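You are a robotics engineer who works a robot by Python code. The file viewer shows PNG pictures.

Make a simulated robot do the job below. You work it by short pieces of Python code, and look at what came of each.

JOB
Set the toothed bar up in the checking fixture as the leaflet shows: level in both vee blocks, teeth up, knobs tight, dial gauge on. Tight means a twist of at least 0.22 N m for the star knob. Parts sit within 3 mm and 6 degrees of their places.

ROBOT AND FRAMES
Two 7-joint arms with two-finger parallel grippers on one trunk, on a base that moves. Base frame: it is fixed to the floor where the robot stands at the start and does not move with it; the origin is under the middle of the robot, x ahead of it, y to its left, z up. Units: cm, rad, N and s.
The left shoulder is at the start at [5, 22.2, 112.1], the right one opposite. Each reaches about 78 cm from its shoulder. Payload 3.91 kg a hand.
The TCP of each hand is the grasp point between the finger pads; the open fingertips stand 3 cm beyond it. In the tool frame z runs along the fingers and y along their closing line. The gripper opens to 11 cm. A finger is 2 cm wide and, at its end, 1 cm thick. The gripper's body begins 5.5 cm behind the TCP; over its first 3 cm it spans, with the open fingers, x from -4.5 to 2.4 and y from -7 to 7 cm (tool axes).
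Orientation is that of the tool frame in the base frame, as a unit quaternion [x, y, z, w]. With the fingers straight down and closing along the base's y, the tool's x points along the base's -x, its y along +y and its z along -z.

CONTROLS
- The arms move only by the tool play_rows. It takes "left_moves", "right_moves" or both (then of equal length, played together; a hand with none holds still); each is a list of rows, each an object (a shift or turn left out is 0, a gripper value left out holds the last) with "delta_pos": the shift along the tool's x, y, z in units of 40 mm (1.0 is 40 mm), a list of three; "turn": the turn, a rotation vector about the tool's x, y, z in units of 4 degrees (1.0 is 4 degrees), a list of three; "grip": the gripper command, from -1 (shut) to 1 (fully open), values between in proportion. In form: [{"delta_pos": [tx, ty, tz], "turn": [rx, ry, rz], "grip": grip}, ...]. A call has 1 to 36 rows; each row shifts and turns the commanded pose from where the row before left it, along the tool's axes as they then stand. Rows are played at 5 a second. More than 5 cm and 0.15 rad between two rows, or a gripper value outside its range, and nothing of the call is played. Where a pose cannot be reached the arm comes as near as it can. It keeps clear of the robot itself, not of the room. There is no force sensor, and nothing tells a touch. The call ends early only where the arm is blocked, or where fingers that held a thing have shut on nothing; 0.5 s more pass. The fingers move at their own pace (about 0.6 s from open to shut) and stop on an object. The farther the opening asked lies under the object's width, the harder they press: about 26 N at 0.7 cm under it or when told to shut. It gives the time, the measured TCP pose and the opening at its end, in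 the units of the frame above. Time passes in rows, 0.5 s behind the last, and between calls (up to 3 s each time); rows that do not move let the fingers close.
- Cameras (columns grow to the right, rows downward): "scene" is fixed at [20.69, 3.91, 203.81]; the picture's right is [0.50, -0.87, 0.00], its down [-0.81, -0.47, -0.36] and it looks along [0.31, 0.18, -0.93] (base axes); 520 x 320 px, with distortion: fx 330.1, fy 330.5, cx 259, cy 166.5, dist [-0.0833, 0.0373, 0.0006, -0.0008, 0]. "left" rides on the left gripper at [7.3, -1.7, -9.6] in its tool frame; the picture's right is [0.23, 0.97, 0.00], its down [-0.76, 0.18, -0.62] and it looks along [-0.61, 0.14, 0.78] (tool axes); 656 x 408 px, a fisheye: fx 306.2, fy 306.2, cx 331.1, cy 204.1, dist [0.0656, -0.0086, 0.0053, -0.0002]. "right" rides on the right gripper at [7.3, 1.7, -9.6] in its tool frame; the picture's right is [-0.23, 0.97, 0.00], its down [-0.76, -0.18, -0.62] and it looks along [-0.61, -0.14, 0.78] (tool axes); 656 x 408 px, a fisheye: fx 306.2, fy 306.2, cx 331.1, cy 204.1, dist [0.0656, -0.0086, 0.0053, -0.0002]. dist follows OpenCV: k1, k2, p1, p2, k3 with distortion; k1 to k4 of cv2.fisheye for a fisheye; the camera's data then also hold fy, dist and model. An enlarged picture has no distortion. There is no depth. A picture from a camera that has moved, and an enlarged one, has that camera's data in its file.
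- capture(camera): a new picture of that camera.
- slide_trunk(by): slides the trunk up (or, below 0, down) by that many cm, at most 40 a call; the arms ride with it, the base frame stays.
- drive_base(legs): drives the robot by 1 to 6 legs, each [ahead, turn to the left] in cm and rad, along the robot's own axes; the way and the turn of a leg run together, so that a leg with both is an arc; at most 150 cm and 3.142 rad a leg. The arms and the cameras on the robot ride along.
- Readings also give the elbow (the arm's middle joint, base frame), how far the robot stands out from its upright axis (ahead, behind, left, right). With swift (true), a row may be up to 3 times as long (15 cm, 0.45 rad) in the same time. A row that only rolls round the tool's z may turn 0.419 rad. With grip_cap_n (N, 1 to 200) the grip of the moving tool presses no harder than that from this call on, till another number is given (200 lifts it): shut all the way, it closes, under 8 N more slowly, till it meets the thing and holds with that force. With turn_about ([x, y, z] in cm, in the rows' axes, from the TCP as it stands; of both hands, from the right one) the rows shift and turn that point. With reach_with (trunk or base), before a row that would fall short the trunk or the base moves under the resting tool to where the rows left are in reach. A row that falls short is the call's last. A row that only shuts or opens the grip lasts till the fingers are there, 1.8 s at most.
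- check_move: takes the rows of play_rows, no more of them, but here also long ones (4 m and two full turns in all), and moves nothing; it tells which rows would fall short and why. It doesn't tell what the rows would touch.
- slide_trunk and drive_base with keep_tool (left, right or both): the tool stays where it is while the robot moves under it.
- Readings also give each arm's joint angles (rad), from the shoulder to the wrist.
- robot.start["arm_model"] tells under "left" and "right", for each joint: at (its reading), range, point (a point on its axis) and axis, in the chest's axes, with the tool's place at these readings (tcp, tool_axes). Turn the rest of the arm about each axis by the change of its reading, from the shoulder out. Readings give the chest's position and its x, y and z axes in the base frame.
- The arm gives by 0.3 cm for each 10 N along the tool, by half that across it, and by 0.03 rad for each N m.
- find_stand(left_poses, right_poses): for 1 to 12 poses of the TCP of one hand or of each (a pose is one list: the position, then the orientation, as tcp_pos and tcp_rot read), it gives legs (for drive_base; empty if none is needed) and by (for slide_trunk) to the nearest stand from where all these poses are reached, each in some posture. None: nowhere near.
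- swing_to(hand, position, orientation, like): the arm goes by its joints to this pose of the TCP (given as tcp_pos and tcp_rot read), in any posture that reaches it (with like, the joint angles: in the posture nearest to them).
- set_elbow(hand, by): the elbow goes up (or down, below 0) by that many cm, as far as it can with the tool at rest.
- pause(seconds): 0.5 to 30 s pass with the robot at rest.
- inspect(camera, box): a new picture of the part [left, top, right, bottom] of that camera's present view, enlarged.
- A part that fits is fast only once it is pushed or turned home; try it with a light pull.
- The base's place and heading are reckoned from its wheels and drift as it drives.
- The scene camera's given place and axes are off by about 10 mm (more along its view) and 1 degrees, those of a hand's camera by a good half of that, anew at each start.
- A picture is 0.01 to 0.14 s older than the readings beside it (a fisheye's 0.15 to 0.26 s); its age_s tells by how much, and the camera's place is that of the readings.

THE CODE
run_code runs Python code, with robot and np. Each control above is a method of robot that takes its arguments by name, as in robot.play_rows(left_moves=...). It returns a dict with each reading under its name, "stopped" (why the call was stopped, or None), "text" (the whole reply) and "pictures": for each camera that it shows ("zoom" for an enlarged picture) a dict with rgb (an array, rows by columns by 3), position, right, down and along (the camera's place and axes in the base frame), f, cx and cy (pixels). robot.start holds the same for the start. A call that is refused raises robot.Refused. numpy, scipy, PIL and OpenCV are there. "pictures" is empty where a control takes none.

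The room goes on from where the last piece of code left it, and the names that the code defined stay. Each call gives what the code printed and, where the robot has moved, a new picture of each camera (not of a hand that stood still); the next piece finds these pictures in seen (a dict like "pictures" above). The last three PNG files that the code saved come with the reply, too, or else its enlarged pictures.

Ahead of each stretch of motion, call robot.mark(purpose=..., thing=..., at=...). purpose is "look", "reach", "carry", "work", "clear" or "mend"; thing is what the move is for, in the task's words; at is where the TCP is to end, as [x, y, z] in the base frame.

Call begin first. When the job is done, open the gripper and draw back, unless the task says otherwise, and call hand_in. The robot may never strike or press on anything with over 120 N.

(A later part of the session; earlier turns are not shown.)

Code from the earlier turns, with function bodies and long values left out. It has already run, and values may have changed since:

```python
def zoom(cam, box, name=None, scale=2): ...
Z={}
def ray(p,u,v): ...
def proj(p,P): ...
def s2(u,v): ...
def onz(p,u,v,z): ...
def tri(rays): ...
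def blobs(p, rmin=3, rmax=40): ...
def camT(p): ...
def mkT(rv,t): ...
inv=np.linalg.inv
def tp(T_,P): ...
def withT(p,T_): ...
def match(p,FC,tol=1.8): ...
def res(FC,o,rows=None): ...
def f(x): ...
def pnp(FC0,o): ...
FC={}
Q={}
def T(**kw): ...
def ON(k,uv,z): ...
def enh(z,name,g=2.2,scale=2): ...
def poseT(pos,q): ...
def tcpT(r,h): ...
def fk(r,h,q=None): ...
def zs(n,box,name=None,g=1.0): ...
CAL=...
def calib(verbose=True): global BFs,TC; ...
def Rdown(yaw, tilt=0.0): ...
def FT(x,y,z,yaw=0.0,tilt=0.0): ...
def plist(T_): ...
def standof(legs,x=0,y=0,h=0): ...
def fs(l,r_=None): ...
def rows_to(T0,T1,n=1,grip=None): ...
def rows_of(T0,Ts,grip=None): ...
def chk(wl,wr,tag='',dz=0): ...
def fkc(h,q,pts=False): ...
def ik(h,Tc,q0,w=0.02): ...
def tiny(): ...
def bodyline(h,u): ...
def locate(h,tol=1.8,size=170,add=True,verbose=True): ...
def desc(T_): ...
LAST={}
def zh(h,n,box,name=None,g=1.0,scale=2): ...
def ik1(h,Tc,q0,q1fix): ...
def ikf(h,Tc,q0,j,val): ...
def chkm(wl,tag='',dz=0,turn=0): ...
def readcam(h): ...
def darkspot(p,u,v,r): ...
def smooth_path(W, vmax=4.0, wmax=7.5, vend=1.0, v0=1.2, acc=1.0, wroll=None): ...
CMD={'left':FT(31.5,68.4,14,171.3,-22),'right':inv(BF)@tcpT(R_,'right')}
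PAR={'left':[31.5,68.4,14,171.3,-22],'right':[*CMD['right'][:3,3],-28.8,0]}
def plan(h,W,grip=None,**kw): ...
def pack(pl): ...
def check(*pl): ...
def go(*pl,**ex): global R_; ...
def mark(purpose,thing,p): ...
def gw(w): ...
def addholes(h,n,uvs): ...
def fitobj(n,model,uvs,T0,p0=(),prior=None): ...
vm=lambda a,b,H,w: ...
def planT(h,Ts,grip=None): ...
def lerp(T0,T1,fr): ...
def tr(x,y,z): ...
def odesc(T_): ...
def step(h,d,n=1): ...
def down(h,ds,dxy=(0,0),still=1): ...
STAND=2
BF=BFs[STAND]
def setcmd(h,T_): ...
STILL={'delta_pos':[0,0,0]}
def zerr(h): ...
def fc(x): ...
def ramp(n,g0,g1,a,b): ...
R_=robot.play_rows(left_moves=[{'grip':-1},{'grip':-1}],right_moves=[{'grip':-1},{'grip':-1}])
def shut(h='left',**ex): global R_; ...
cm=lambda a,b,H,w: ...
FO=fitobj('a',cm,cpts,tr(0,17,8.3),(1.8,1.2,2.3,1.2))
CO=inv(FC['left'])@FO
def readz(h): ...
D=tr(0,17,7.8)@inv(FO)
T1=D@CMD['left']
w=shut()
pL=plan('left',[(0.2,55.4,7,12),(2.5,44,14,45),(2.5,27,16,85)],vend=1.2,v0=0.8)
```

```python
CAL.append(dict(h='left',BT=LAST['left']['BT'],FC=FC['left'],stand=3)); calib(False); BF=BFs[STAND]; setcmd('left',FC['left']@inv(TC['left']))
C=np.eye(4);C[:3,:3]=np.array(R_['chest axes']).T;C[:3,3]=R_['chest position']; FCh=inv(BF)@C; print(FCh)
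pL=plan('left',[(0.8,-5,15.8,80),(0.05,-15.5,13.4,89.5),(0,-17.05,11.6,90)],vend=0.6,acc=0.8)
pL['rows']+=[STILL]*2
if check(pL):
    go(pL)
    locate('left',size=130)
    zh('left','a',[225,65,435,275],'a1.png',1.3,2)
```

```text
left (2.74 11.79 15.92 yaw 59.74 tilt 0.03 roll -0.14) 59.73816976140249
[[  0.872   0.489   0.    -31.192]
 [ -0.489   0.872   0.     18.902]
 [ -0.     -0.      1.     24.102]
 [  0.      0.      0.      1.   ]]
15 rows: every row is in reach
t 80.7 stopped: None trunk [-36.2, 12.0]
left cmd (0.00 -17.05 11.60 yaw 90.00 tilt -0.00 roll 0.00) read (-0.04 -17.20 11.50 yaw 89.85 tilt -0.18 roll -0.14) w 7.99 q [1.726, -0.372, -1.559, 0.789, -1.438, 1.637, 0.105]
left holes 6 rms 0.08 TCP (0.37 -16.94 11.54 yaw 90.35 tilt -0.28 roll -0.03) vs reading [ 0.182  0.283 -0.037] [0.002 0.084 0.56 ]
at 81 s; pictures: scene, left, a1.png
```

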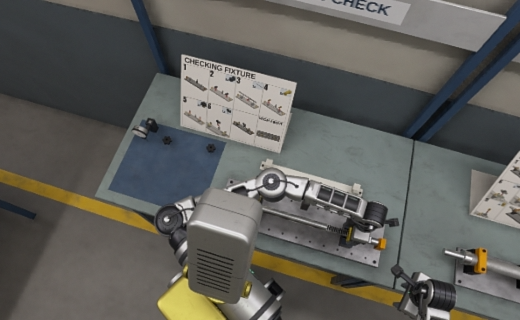

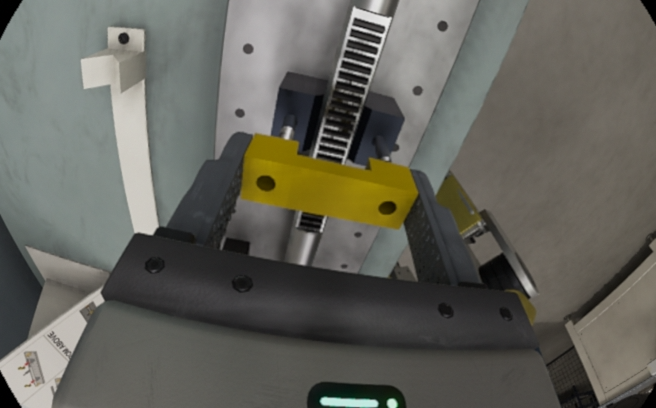

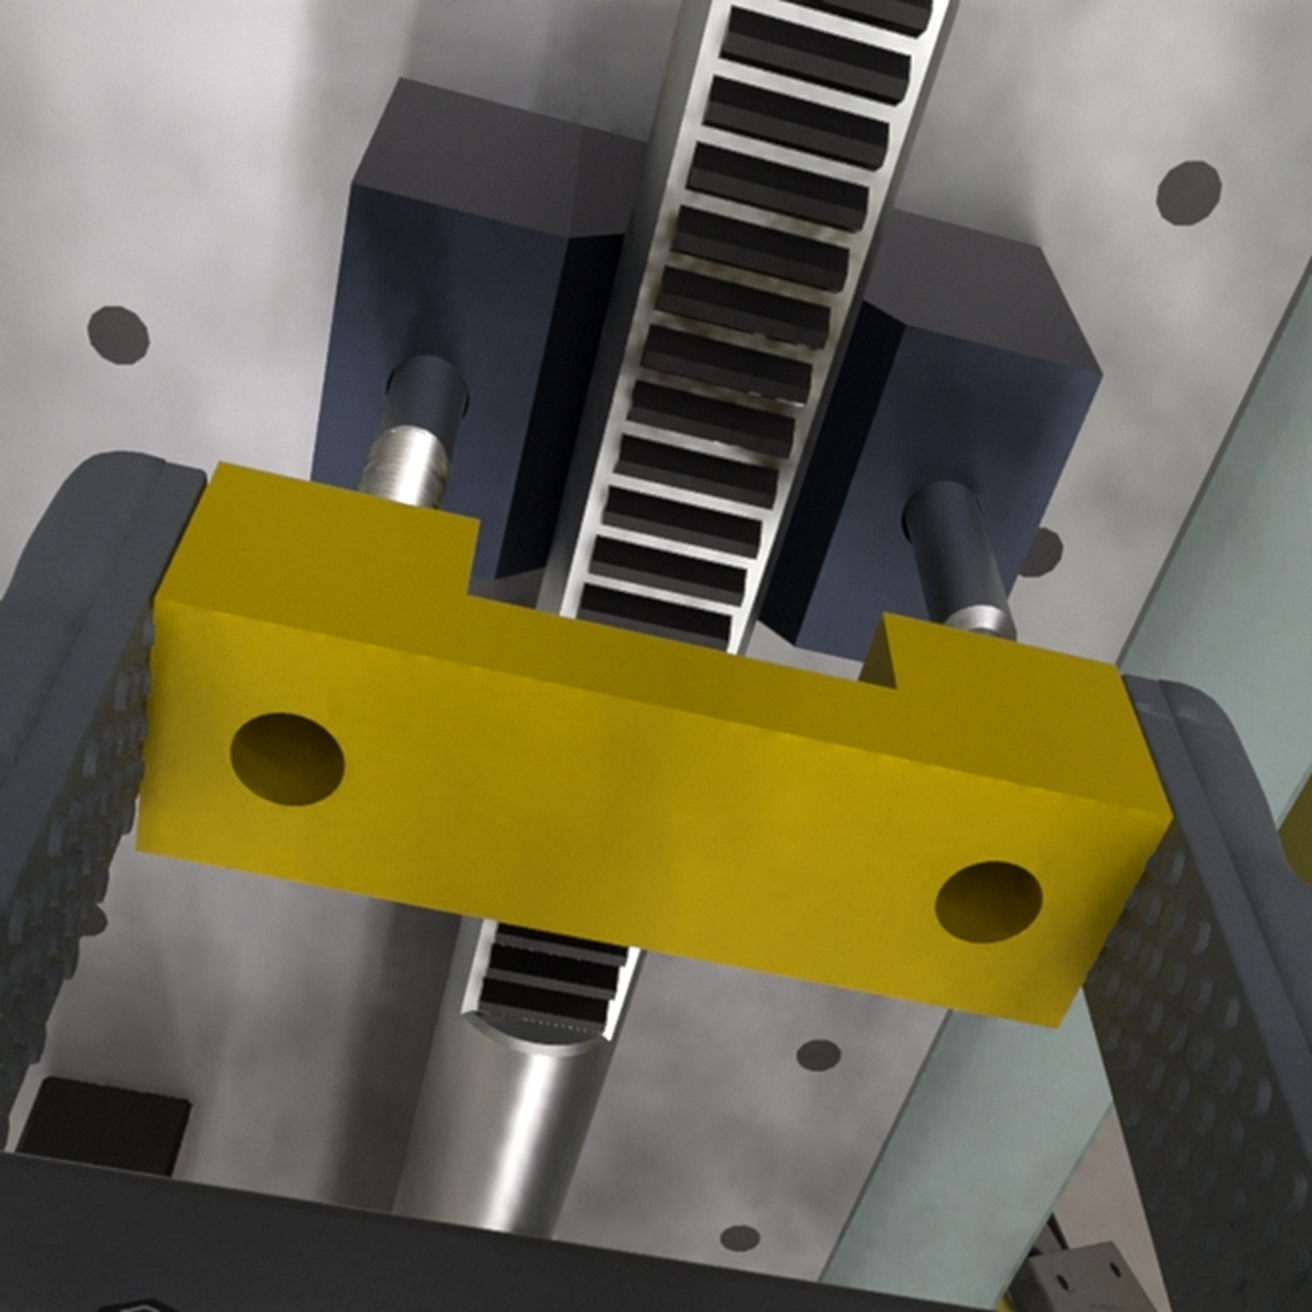

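```python
CAL.pop(); CAL.append(dict(h='left',BT=LAST['left']['BT'],FC=FC['left'],stand=3)); calib(False); BF=BFs[STAND]
setcmd('left',FC['left']@inv(TC['left']))
print(ON('a',(402,77),0),ON('a',(351,183),4),ON('a',(1040,247),0),ON('a',(1102,375),4))
cpts=[(155,598),(219,461),(1172,819),(1115,666),(136,850),(1058,1028),(479,520),(884,613),(467,595),(897,690),(288,759),(989,902)]
FO=fitobj('a',cm,cpts,tr(0,-17,8.3),(1.8,1.2,2.3,1.2)); CO=inv(FC['left'])@FO
if np.linalg.norm(FO[:2,3]-[0,-17])<0.8:
    D=tr(0,-17,7.8)@inv(FO); T1=D@CMD['left']
    go(planT('left',lerp(CMD['left'],T1,[0.7,1,1,1])))
    locate('left',size=130,add=False); FO=FC['left']@CO; print(odesc(FO))
tiny()
```

```text
left (0.37 -16.94 11.54 yaw 90.35 tilt -0.27 roll -0.03) 90.35483196546512
[  3.965 -18.956   0.   ] [  3.997 -18.947   4.   ] [ -3.997 -18.945   0.   ] [ -3.98  -18.938   4.   ]
obj pos [  0.344 -16.684   8.282] rot deg [-0.294  0.13  -0.009] par [1.803 1.261 2.285 1.19 ] res [ 0.3  0.2  0.1 -0.   0.1 -0.6  0.2 -0.  -0.4 -0.5 -0.1 -0.   0.4  0.3 -0.4 -0.1 -0.4 -0.3  0.3  0.1  0.   0.4 -0.1  0.4]
t 81.8 stopped: None trunk [-36.2, 12.0]
left cmd (0.02 -17.28 11.05 yaw 90.36 tilt 0.03 roll -0.16) read (-0.21 -17.27 11.11 yaw 90.41 tilt 0.41 roll 0.03) w 7.99 q [1.719, -0.4, -1.564, 0.754, -1.438, 1.641, 0.096]
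left holes 5 rms 0.08 TCP (-0.07 -17.30 11.09 yaw 90.28 tilt 0.29 roll -0.07) vs reading [ 0.039 -0.213  0.001] [ 0.149 -0.059 -0.05 ]
pos [ -0.094 -17.006   7.838] rot [ 0.26   0.09  -0.086]
at 82 s; pictures: scene, left, t.png
```

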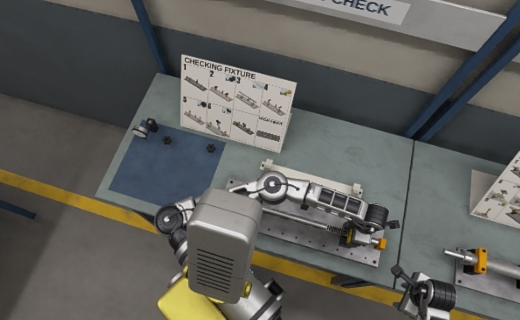

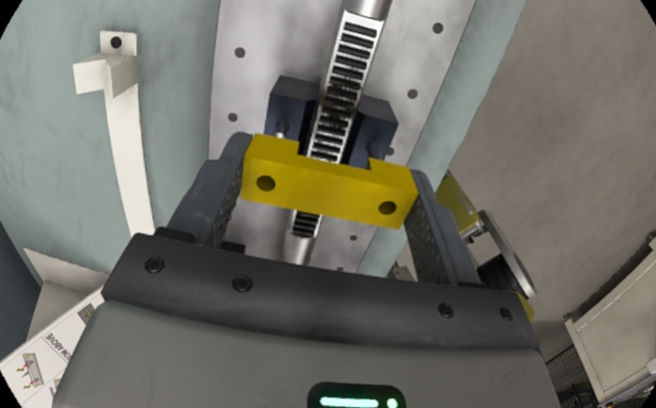

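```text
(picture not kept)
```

```python
p_=down('left',[0.1,0.3,0.4,0.45,0.5],dxy=(0.07,0.01),still=0)
if check(down('left',[0.1,0.3,0.4,0.45,0.5,1,1.1],dxy=(0.07,0.01),still=0)):
    go(p_); print(zerr('left'))
    if zerr('left')<0.22:
        go(down('left',[0.6,0.7,0.5,0.25,0.07],still=2)); print(zerr('left'))
    locate('left',size=130,add=False); print(odesc(FC['left']@CO))
    zh('left','b',[225,65,435,275],'a1.png',1.3,1)
```

```text
7 rows: every row is in reach
t 83.2 stopped: None trunk [-36.2, 12.0]
left cmd (0.09 -17.27 9.30 yaw 90.36 tilt 0.03 roll -0.16) read (-0.06 -17.11 9.30 yaw 90.41 tilt 0.41 roll 0.03) w 7.99 q [1.686, -0.393, -1.585, 0.768, -1.454, 1.613, 0.101]
-0.0020733326994957224
t 84.7 stopped: None trunk [-36.2, 12.0]
left cmd (0.09 -17.27 7.18 yaw 90.36 tilt 0.03 roll -0.16) read (-0.19 -17.14 7.36 yaw 90.41 tilt 0.32 roll -0.04) w 7.99 q [1.648, -0.386, -1.609, 0.789, -1.471, 1.576, 0.112]
0.17792666730049156
left holes 5 rms 0.09 TCP (0.02 -17.23 7.24 yaw 90.28 tilt 0.19 roll -0.02) vs reading [ 0.219 -0.105 -0.029] [ 0.066 -0.029  0.008]
pos [ -0.004 -16.944   3.985] rot [ 0.159  0.138 -0.083]
at 85 s; pictures: scene, left, a1.png
```

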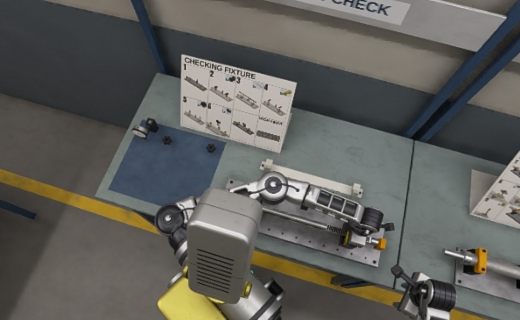

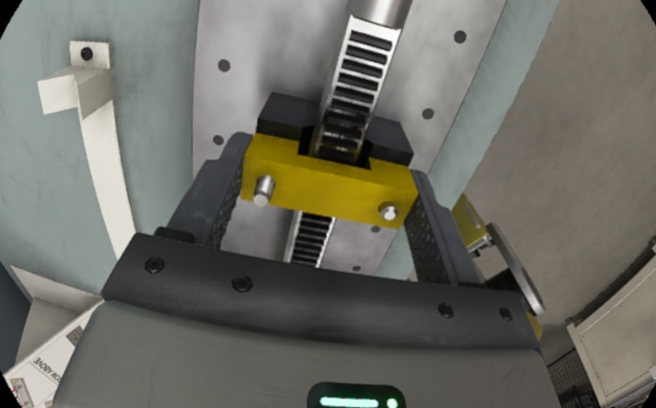

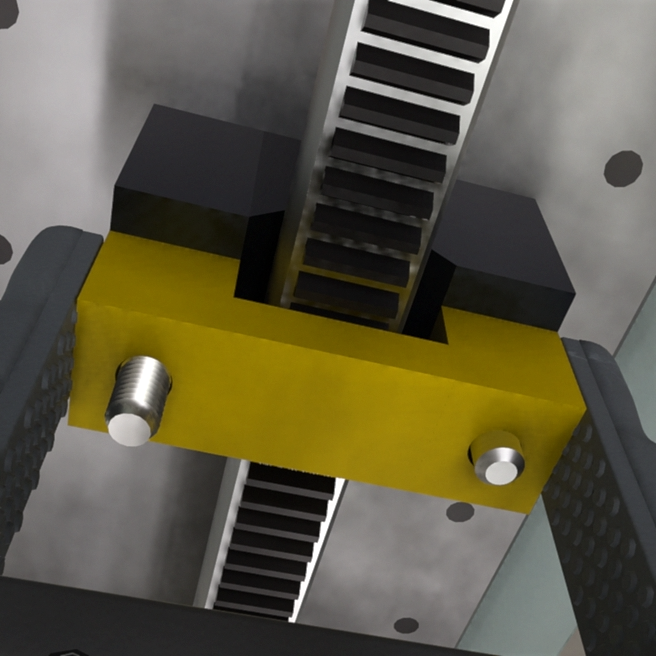

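```python
def lobes(n,uvs,z):
    P=np.array([ON(n,uv,z)[:2] for uv in uvs]); c=P.mean(0); d=P-c
    a=np.angle(np.exp(6j*np.arctan2(d[:,1],d[:,0])).mean())/6; return c,np.linalg.norm(d,axis=1).mean(),np.degrees(a)
kA=lobes('v1',[(775,279),(810,238),(869,241),(891,286),(857,330),(799,328)],0.0); kB=lobes('v1',[(82,159),(119,116),(175,117),(197,160),(162,204),(104,202)],0.0); print(kA,kB)
# a lobe must lie on the tool's x axis, so that each pad meets two lobes
yA=kA[2]+60*round((170-kA[2])/60); print(yA)
pL=plan('left',[(0.4,-15.8,12.5,91),(5,-2,16,105),(14,24,14,(105+2*yA)/3),(18.3,39,9,yA-2),(18.62,40.54,5.2,yA)],vend=0.8,acc=0.9)
for r_,g in zip(pL['rows'],ramp(len(pL['rows']),gw(10),gw(5.8),0.3,0.7)): r_['grip']=g
pL['rows']=[{'grip':gw(10)}]*2+pL['rows']+[STILL]*2
if check(pL):
    mark('reach','star knob',[18.62,40.54,1.5]); go(pL)
    print(desc(readcam('left')))
    zh('left','a',[265,40,405,180],'a1.png',2.5,2)
```

```text
(array([18.652, 40.555]), np.float64(1.4456316878556652), np.float64(-16.57109205894066)) (array([16.788, 58.436]), np.float64(1.4259363566136), np.float64(-14.684948346776096))
163.42890794105935
26 rows: every row is in reach
t 90.3 stopped: None trunk [-36.2, 12.0]
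left cmd (18.62 40.54 5.20 yaw 163.43 tilt -0.00 roll 0.00) read (18.17 40.79 5.43 yaw 163.76 tilt 0.12 roll -0.23) w 5.97 q [1.593, 1.621, -1.578, 2.011, -1.567, 1.588, 0.609]
(18.09 40.73 5.44 yaw 163.68 tilt 0.01 roll -0.17)
at 90 s; pictures: scene, left, a1.png
```

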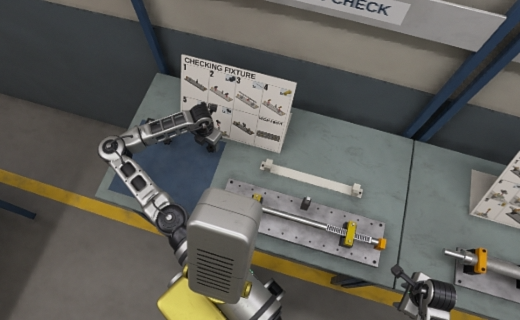

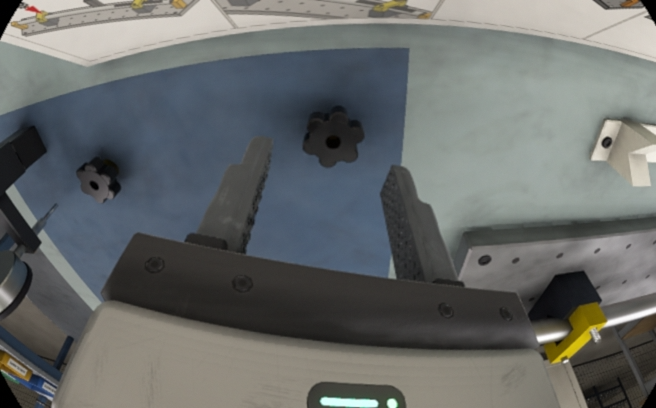

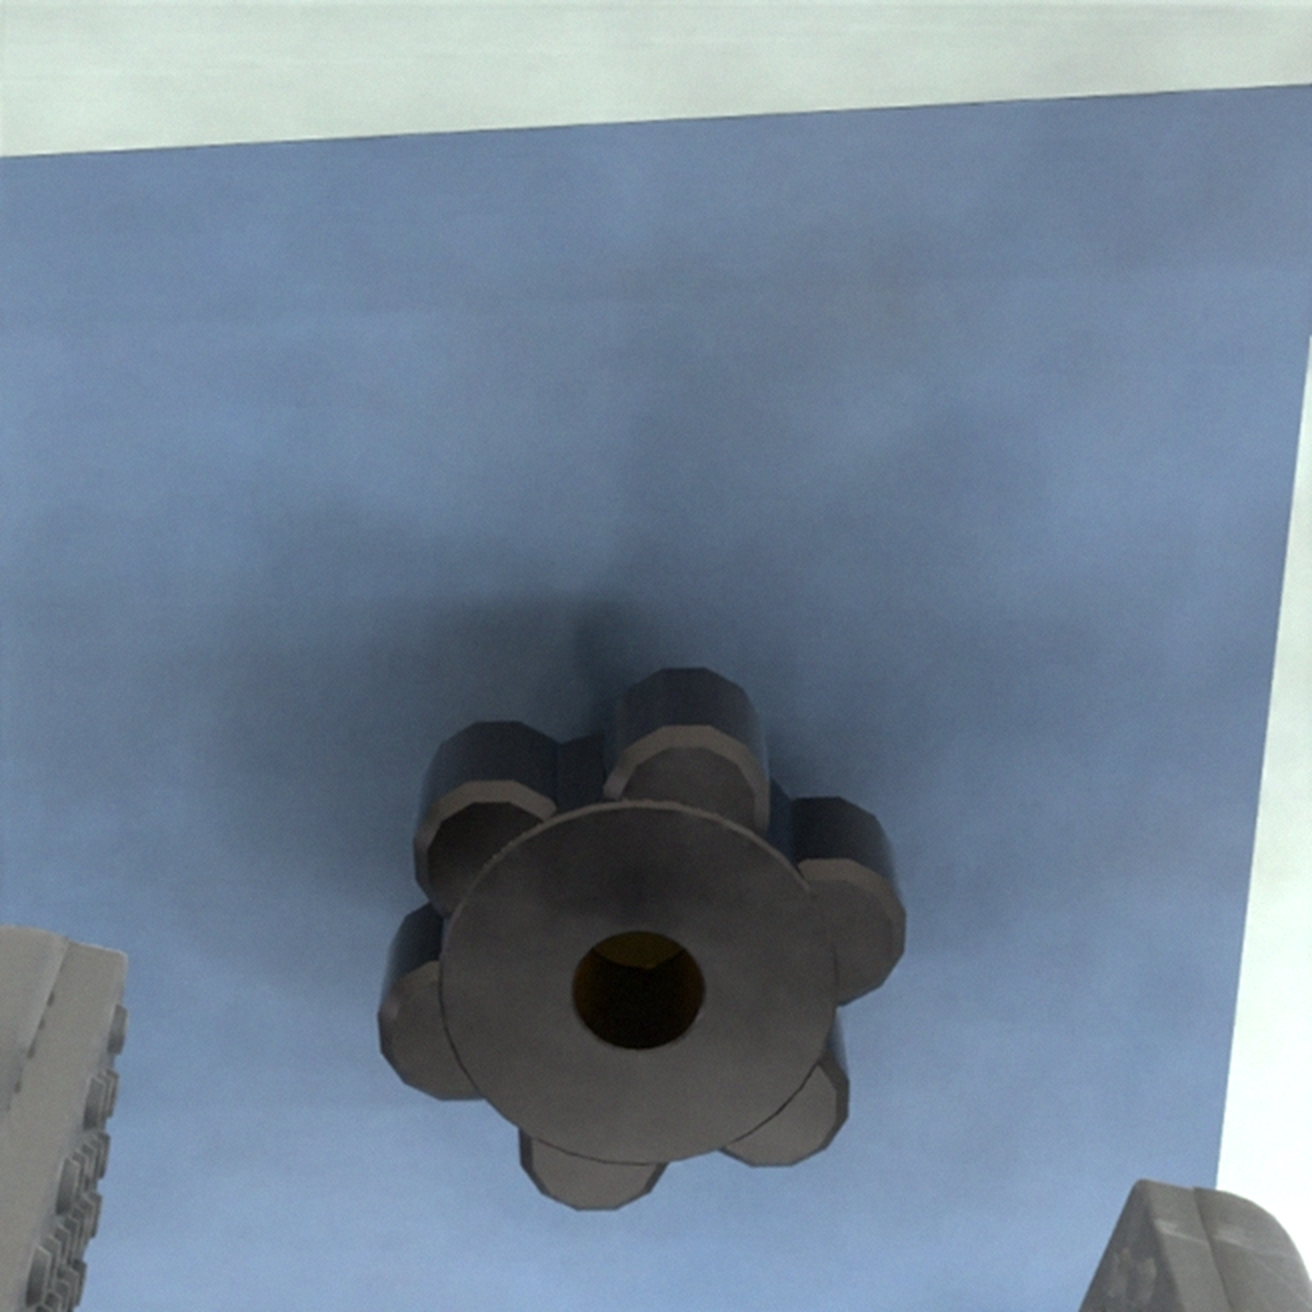

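```python
Ft=readcam('left'); Q['a']=withT(Z['a'],FC['left'])
kc=ON('a',(639,991),0.15); print(kc,ON('a',(572,988),0.15),ON('a',(705,990),0.15),ON('a',(441,980),0.1),ON('a',(836,980),0.1))
kl=lobes('a',[(690,800),(833,938),(779,1103),(595,1147),(455,1032),(490,856)],0.05); print(kl)
print(Ft[:3,3],tp(inv(Ft),kc))
setcmd('left',Ft)
pL=plan('left',[(kc[0],kc[1],3.8,kl[2]+180),(kc[0],kc[1],1.5,kl[2]+180)],vend=0.6,v0=0.8,acc=0.5); pL['rows']+=[STILL]*2
go(pL); Ft=readcam('left'); print(desc(Ft))
zh('left','a',[255,110,395,250],'a1.png',2.5,2)
```

```text
[18.345 40.534  0.15 ] [18.385 40.98   0.15 ] [18.335 40.094  0.15 ] [18.454 41.852  0.1  ] [18.347 39.219  0.1  ]
(array([18.348, 40.525]), np.float64(1.317508473731686), np.float64(-16.209668552497458))
[18.09  40.726  5.439] [0.3   0.128 5.289]
left (18.09 40.73 5.44 yaw 163.68 tilt 0.01 roll -0.17) 163.68304495113202
t 91.8 stopped: None trunk [-36.2, 12.0]
left cmd (18.35 40.53 1.50 yaw 163.79 tilt -0.00 roll 0.00) read (18.37 40.55 1.65 yaw 163.76 tilt 0.12 roll -0.23) w 5.97 q [1.513, 1.602, -1.634, 1.993, -1.621, 1.463, 0.613]
(18.40 40.58 1.60 yaw 163.71 tilt -0.04 roll -0.15)
at 92 s; pictures: scene, left, a1.png
```

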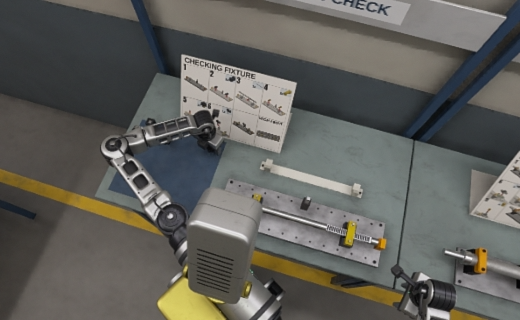

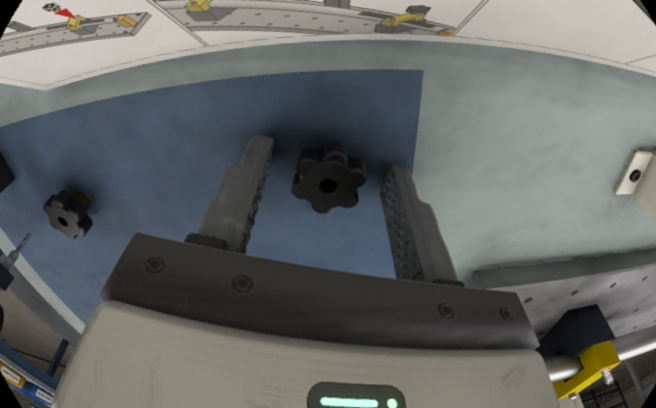

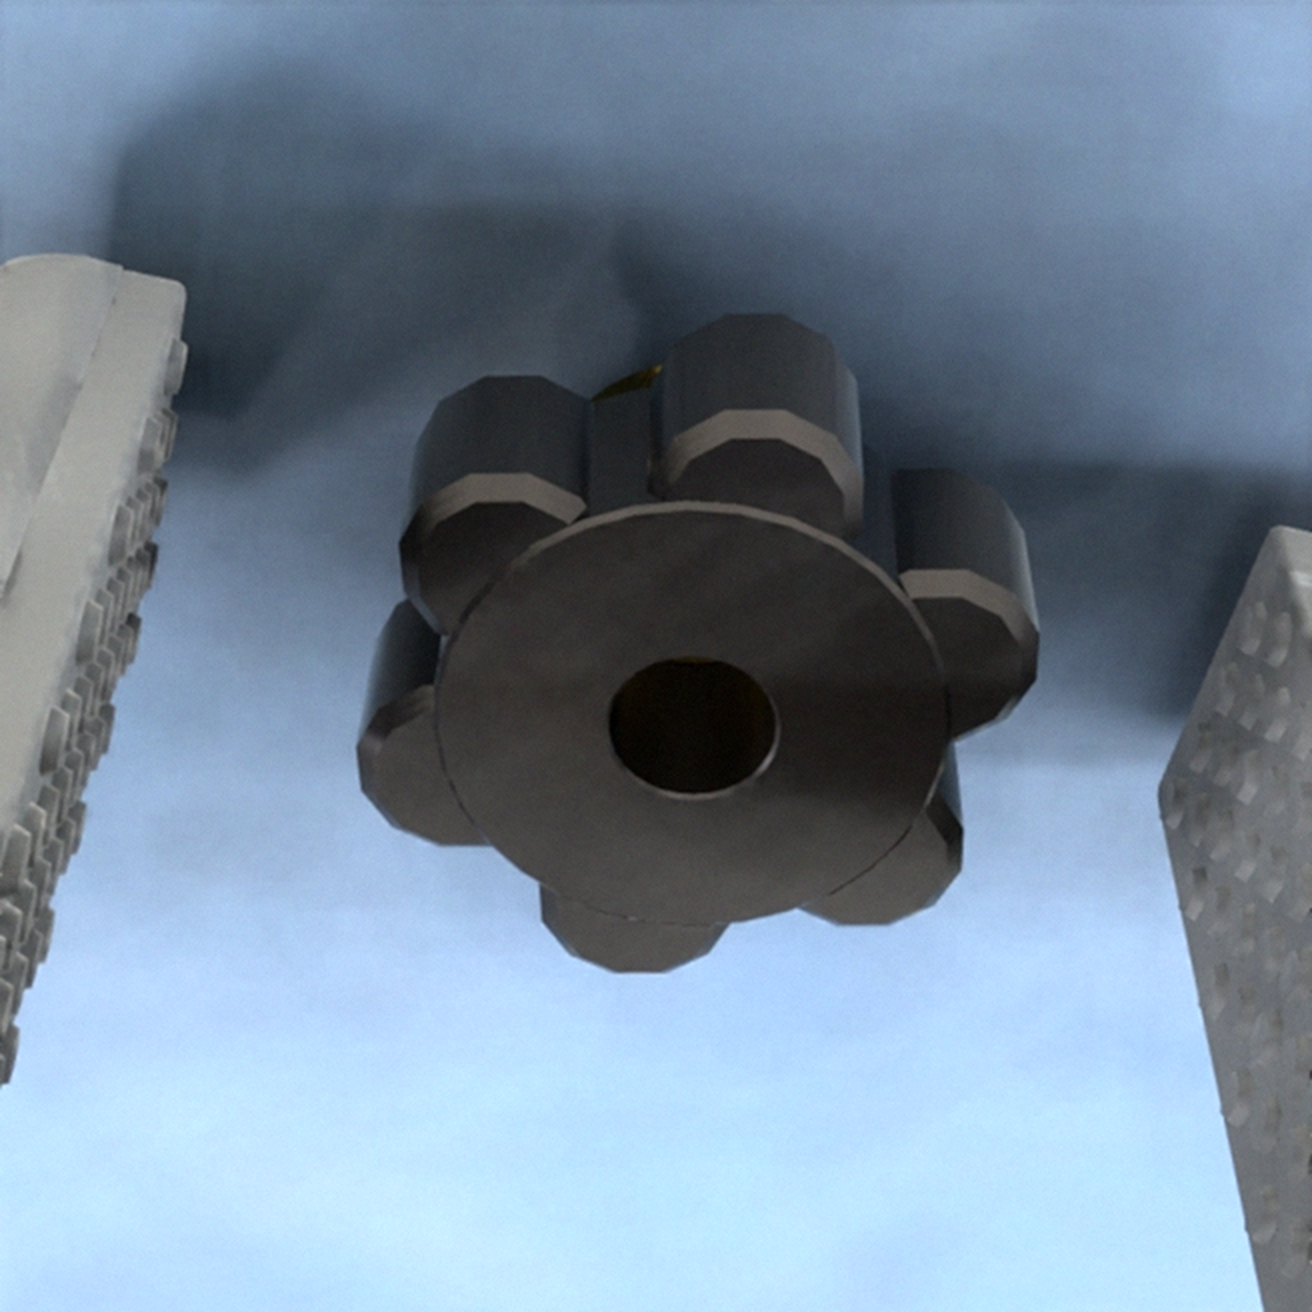

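```python
kt=tp(inv(Ft),ON('a',(694,728),0.15)); print('knob in tool',kt)
if abs(kt[0])<0.12:
    w=shut()
    zh('left','k0',[255,110,395,250],'a1.png',2.5,1)
    pL=plan('left',[(17.5,39.5,8,168),(10,27,13.2,205),(3.3,17.8,13.3,233),(2.75,17,12.1,235)],vend=0.6,acc=0.8,v0=0.8); pL['rows']+=[STILL]*2
    if 2.9<w<3.6 and check(pL):
        mark('carry','star knob',[2.9,17,11]); go(pL)
        locate('left',size=140)
        zh('left','a',[255,80,395,220],'a2.png',2.5,2)
```

```text
knob in tool [-0.082 -0.022  1.453]
width 3.24 None
19 rows: every row is in reach
t 96.7 stopped: None trunk [-36.2, 12.0]
left cmd (2.75 17.00 12.10 yaw -125.00 tilt -0.00 roll 0.00) read (2.84 17.01 12.17 yaw -125.23 tilt 0.25 roll -0.04) w 3.24 q [1.84, 0.848, -1.571, 2.292, -1.302, 1.6, 2.904]
left holes 6 rms 0.12 TCP (3.04 17.12 12.17 yaw -125.27 tilt 0.24 roll 0.04) vs reading [0.178 0.182 0.082] [-0.087  0.049  0.186]
at 97 s; pictures: scene, left, a1.png, a2.png
```

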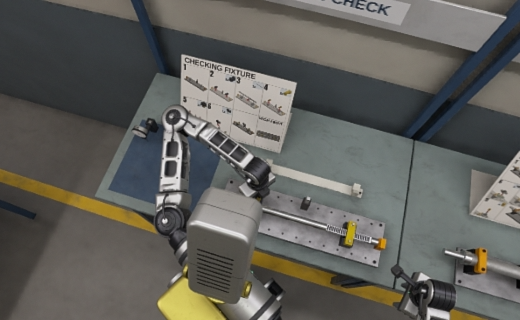

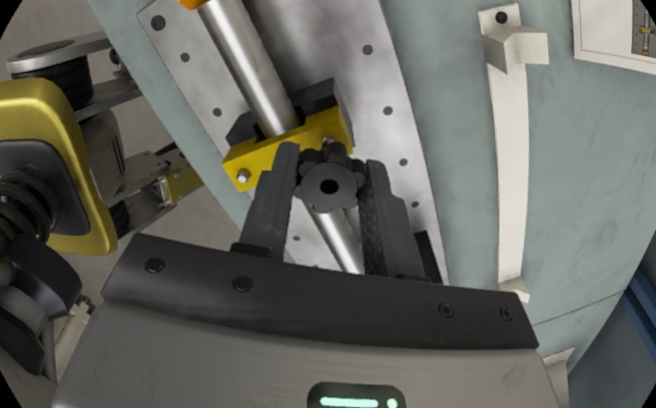

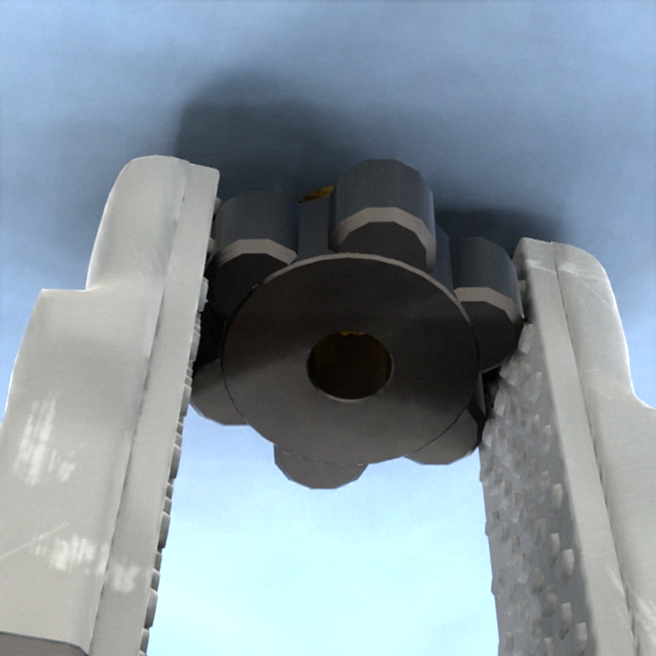

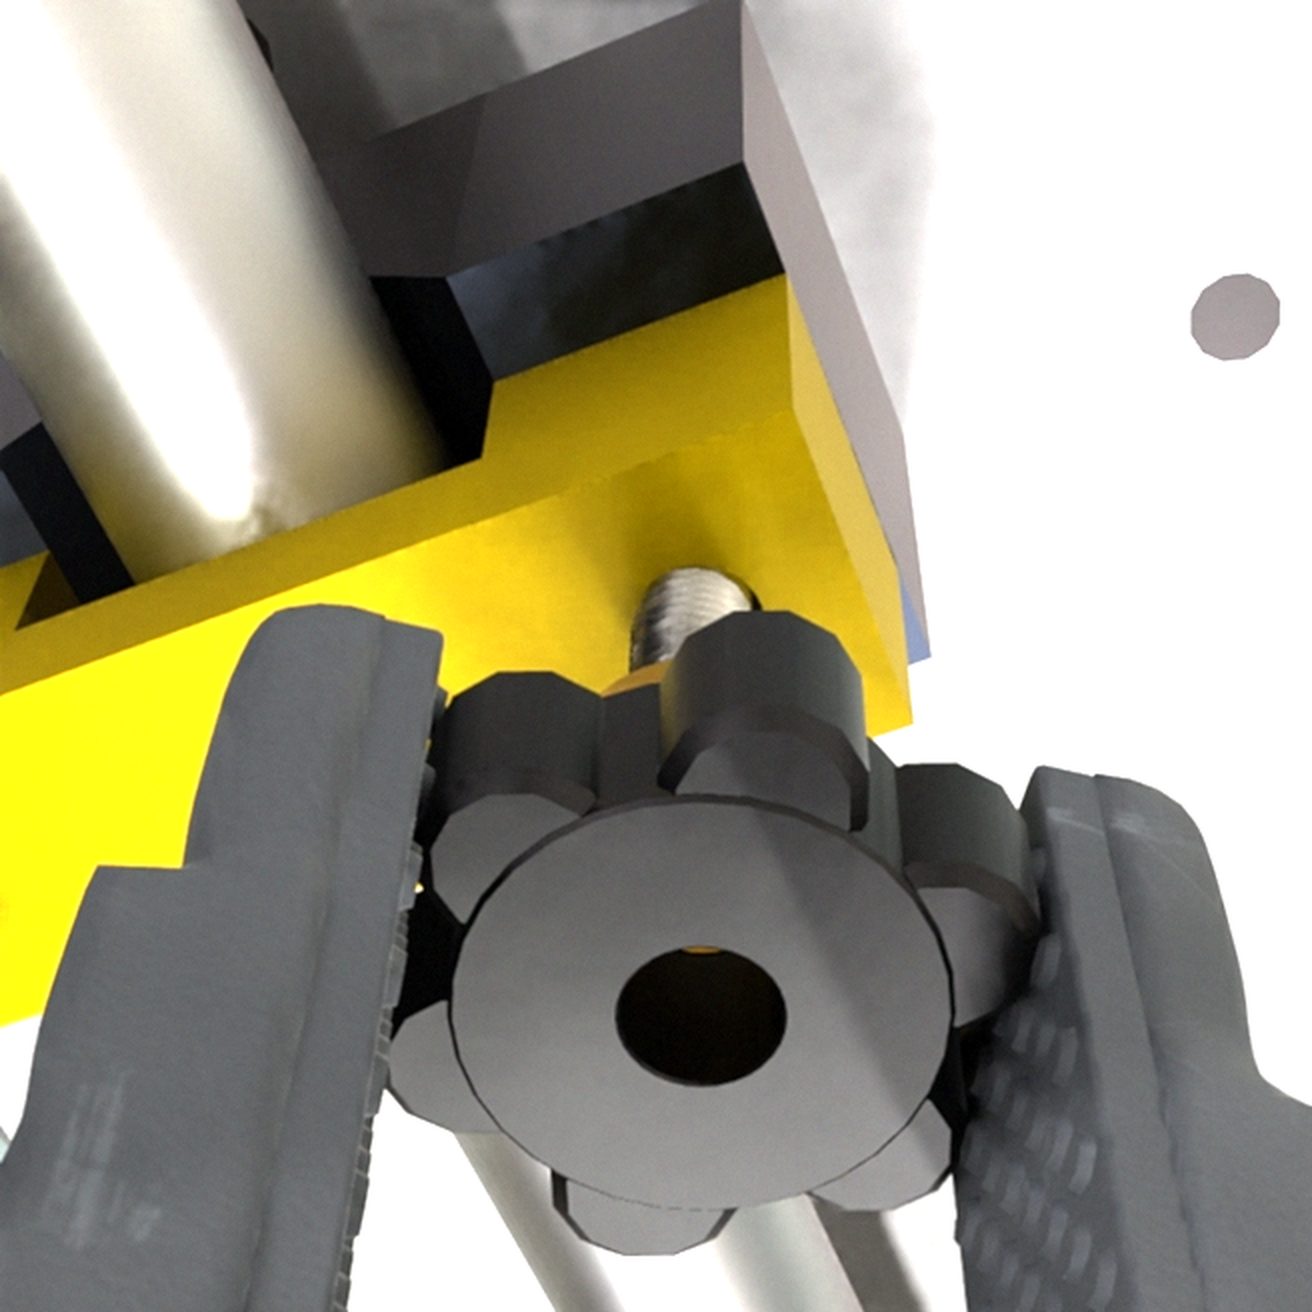

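```python
def intool(n,uv,z,h='left'): return onz(withT(Z[n],TC[h]),*uv,z)
KT=intool('a',s2(701,1016),1.45); print(KT,np.linalg.norm(intool('a',s2(450,1003),1.5)-intool('a',s2(955,1003),1.5)))
KB=KT+[0,0,2.35]
CAL.append(dict(h='left',BT=LAST['left']['BT'],FC=FC['left'],stand=3)); _tc=dict(TC); calib(False); TC=_tc; BF=BFs[STAND]
Ft=FC['left']@inv(TC['left']); setcmd('left',Ft); print(tp(Ft,KB))
def knobT(stud,zb,yaw):
    T_=FT(0,0,0,yaw); T_[:3,3]=np.array([stud[0],stud[1],zb])-T_[:3,:3]@KB; return T_
SL=(2.9,17.0); SR=(2.9,-17.0)
T1=knobT(SL,7.75,PAR['left'][3])
go(planT('left',lerp(CMD['left'],T1,[0.7,1,1,1])))
Ft=locate('left',size=140,add=False); print(tp(Ft,KB)); tiny()
```

```text
[-0.099  0.018  1.45 ] 2.6762181712333466
left (3.04 17.12 12.17 yaw -125.27 tilt 0.24 roll 0.04) 234.73078992905528
[ 2.986 17.013  8.374]
t 97.6 stopped: None trunk [-36.2, 12.0]
left cmd (2.94 17.09 11.55 yaw -125.27 tilt -0.00 roll 0.00) read (2.87 17.02 11.37 yaw -125.25 tilt -0.01 roll -0.41) w 3.24 q [1.826, 0.841, -1.581, 2.293, -1.318, 1.595, 2.911]
left holes 6 rms 0.08 TCP (3.03 17.05 11.50 yaw -125.33 tilt -0.09 roll -0.42) vs reading [ 0.208  0.003 -0.   ] [-0.062 -0.033 -0.004]
[ 2.967 16.983  7.698]
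at 98 s; pictures: scene, left, t.png
```

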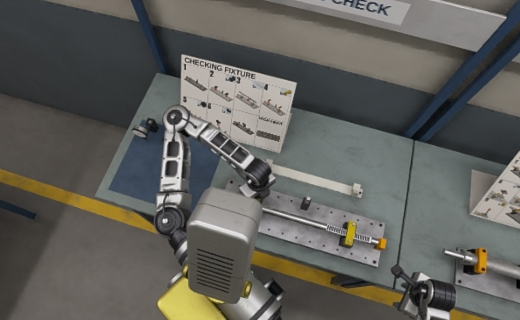

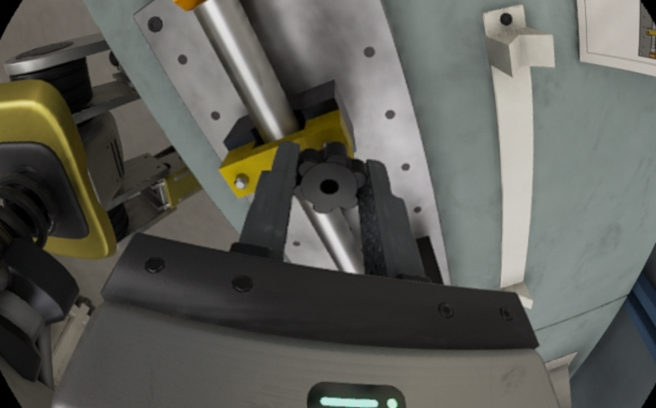

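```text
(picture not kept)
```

```python
go(down('left',[0.1,0.25,0.25],dxy=(-0.07,0.0),still=2))
Ft=locate('left',size=140,add=False); print(tp(Ft,KB))
zh('left','b',[255,80,395,220],'a2.png',2.5,1)
```

```text
t 98.7 stopped: None trunk [-36.2, 12.0]
left cmd (2.87 17.09 10.95 yaw -125.27 tilt -0.00 roll 0.00) read (2.87 17.10 10.95 yaw -125.25 tilt -0.01 roll -0.41) w 3.24 q [1.813, 0.843, -1.592, 2.297, -1.335, 1.587, 2.913]
left holes 6 rms 0.11 TCP (3.03 17.06 10.93 yaw -125.31 tilt -0.09 roll -0.51) vs reading [ 0.084 -0.024  0.082] [-0.08   0.111 -0.003]
[ 2.961 16.993  7.129]
at 99 s; pictures: scene, left, a2.png
```

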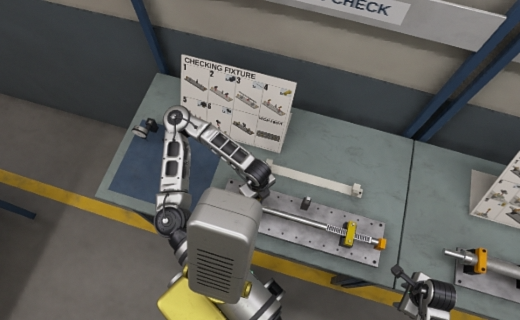

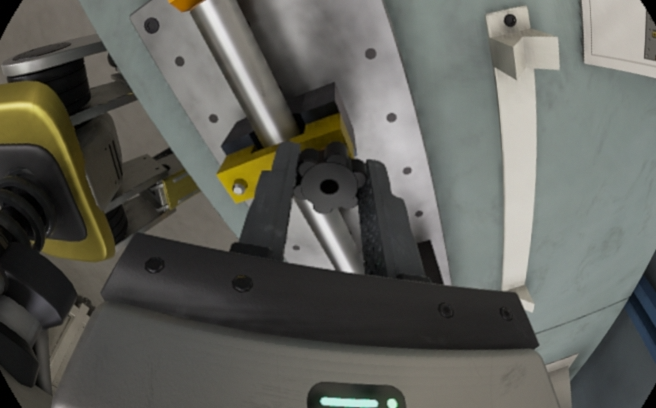

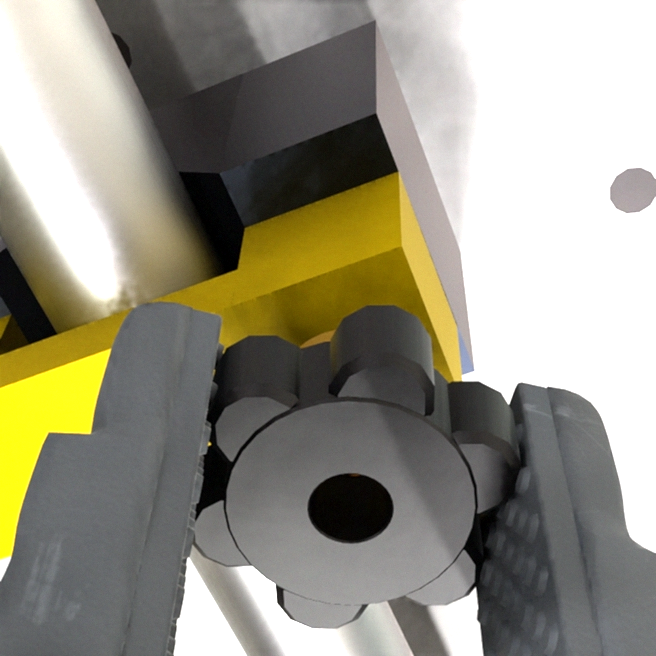

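```python
go(down('left',[0.22,0.2],dxy=(-0.03,0.0),still=2))
Ft=locate('left',size=140,add=False); print(tp(Ft,KB))
zh('left','b',[255,80,395,220],'a2.png',2.5,1)
```

```text
t 99.6 stopped: None trunk [-36.2, 12.0]
left cmd (2.84 17.09 10.53 yaw -125.27 tilt -0.00 roll 0.00) read (2.84 17.00 10.48 yaw -125.34 tilt -0.01 roll -0.41) w 3.24 q [1.806, 0.843, -1.597, 2.302, -1.347, 1.581, 2.916]
left holes 6 rms 0.11 TCP (2.95 17.08 10.56 yaw -125.34 tilt -0.14 roll -0.42) vs reading [ 0.135  0.13  -0.114] [ 0.009  0.012 -0.078]
[ 2.894 17.017  6.764]
at 100 s; pictures: scene, left, a2.png
```

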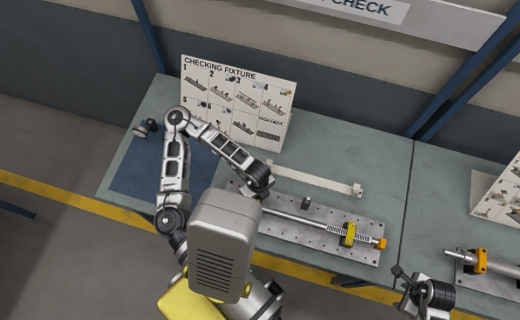

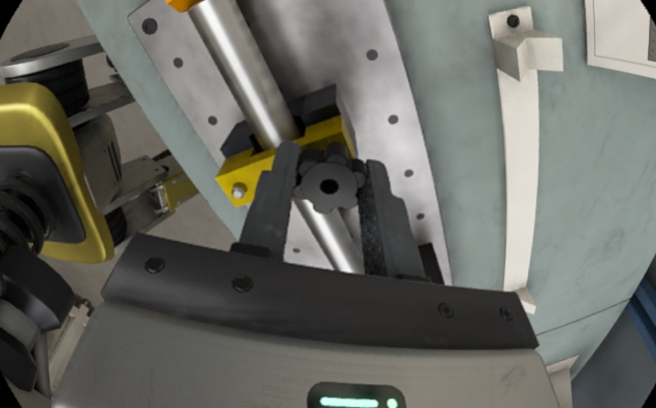

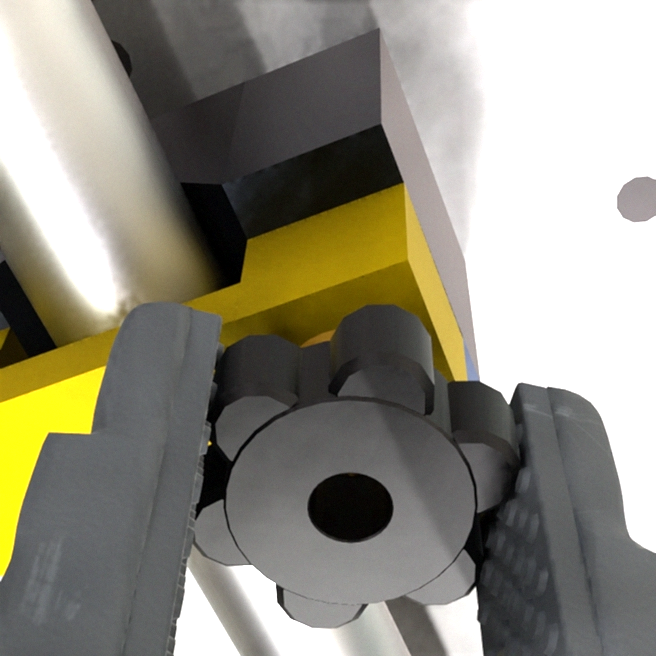

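```python
go(down('left',[0.22],still=2))
Ft=locate('left',size=140,add=False); print(tp(Ft,KB))
zh('left','b',[255,80,395,220],'a2.png',2.5,1); print(darkspot(Z['b'],350,508,38))
```

```text
t 100.3 stopped: None trunk [-36.2, 12.0]
left cmd (2.84 17.09 10.31 yaw -125.27 tilt -0.00 roll 0.00) read (2.84 17.01 10.48 yaw -125.25 tilt -0.01 roll -0.41) w 3.24 q [1.805, 0.843, -1.597, 2.302, -1.349, 1.581, 2.915]
left holes 6 rms 0.11 TCP (2.95 17.09 10.56 yaw -125.33 tilt -0.12 roll -0.35) vs reading [ 0.144  0.136 -0.119] [-0.014  0.01  -0.084]
[ 2.894 17.017  6.762]
(np.float64(349.93878865979383), np.float64(506.8447164948454), np.float64(38.497413290657974))
at 100 s; pictures: scene, a2.png
```

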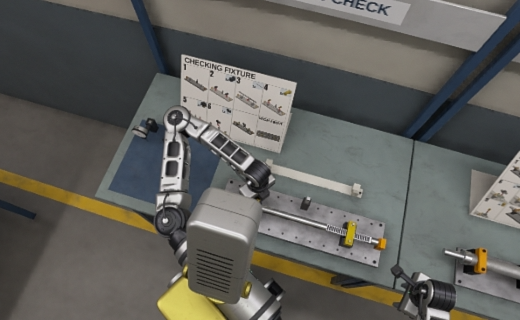

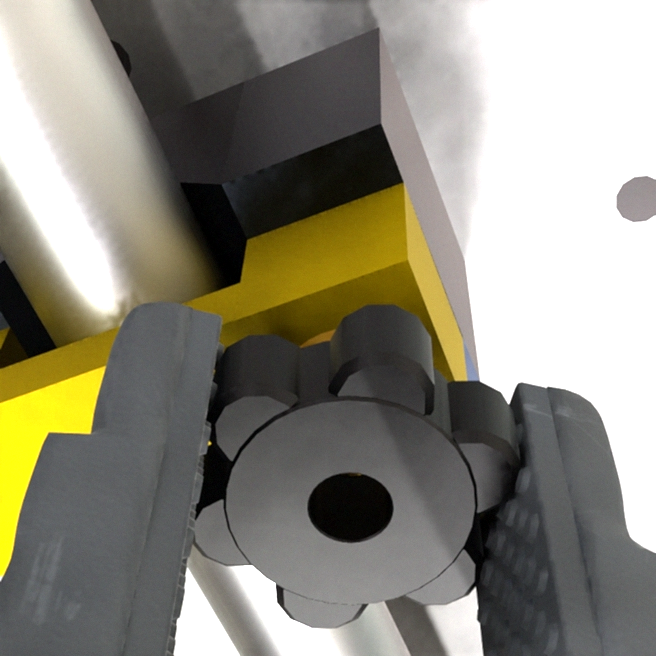

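```python
def roll(deg,about=(0,0,0),stepmax=22.0,still=2,grip=None,h='left',pre=[],post=[],**ex):
    # deg>0: clockwise seen from above
    global R_
    n=int(np.ceil(abs(deg)/stepmax)); rows=[{'turn':[0,0,deg/n/4]} for _ in range(n)]
    if grip is not None:
        for r_ in rows: r_['grip']=grip
    if np.any(about): ex['turn_about']=[float(v) for v in about]
    R_=robot.play_rows(**{h+'_moves':pre+rows+post+[STILL]*still},**ex)
    print('t',R_['time_s'],'stopped',R_['stopped'],'w',R_[h+'_gripper_width'],'q7',R_[h+'_joint angles'][6])
    if R_['stopped']: print(R_['text'][:500])
    CMD[h]=CMD[h]@tr(*about)@mkT([0,0,np.radians(deg)],[0,0,0])@tr(*-np.array(about)); PAR[h]=[*CMD[h][:3,3],PAR[h][3]-deg,PAR[h][4]]
    print('cmd',desc(CMD[h]),'read',desc(inv(BF)@tcpT(R_,h)))
mark('work','star knob',PAR['left'])
roll(150,about=(-0.08,0.015,0),grip_cap_n=13)
Ft=locate('left',size=140,add=False); print(tp(Ft,KB))
zh('left','b',[255,80,395,220],'a2.png',2.5,1); print(darkspot(Z['b'],350,508,38))
```

```text
t 102.2 stopped None w 3.26 q7 0.333
cmd (2.82 16.94 10.31 yaw 84.73 tilt -0.00 roll 0.00) read (2.78 17.03 10.44 yaw 85.51 tilt 0.31 roll -0.19)
left holes 4 rms 0.05 TCP (2.89 16.88 10.50 yaw 85.65 tilt 0.30 roll -0.31) vs reading [ 0.052 -0.144  0.029] [ 0.165 -0.108  0.42 ]
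[ 2.901 16.995  6.697]
(np.float64(349.8176431863068), np.float64(507.423524248409), np.float64(38.08593114707233))
at 102 s; pictures: scene, left, a2.png
```

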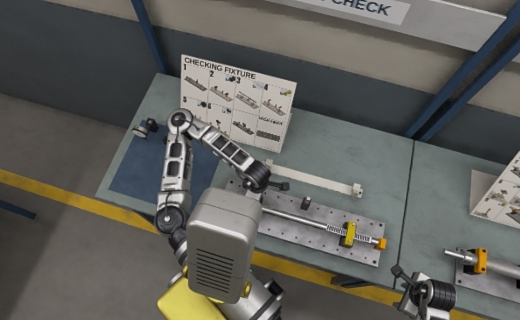

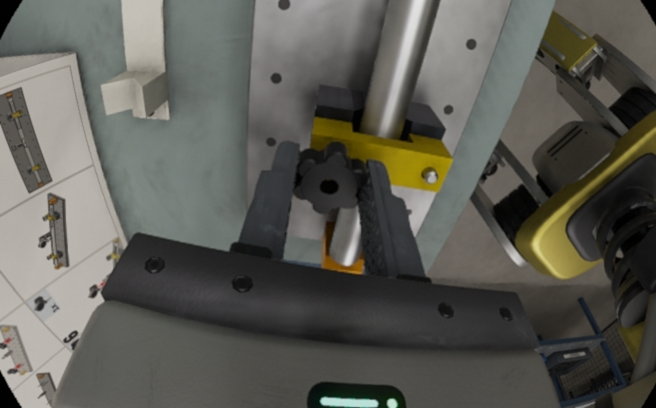

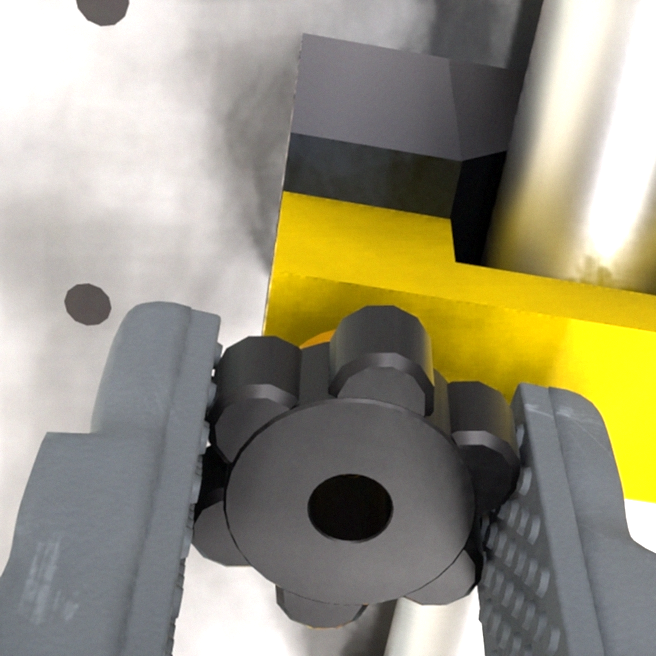

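```python
roll(180,about=(-0.09,0.015,0))
Ft=locate('left',size=140,add=False); print(tp(Ft,KB))
zh('left','b',[255,80,395,220],'a2.png',2.5,1); print(darkspot(Z['b'],350,508,38))
```

```text
t 104.5 stopped None w 3.26 q7 -2.798
cmd (2.80 17.12 10.31 yaw -95.27 tilt -0.00 roll 0.00) read (2.78 17.05 10.32 yaw -94.82 tilt -0.24 roll 0.10)
left holes 6 rms 0.03 TCP (2.89 17.11 10.41 yaw -94.72 tilt -0.26 roll 0.13) vs reading [ 0.061  0.039 -0.005] [0.051 0.092 0.261]
[ 2.906 17.024  6.612]
(np.float64(350.63386334336053), np.float64(509.62655779974216), np.float64(38.489144057764676))
at 105 s; pictures: scene, left, a2.png
```

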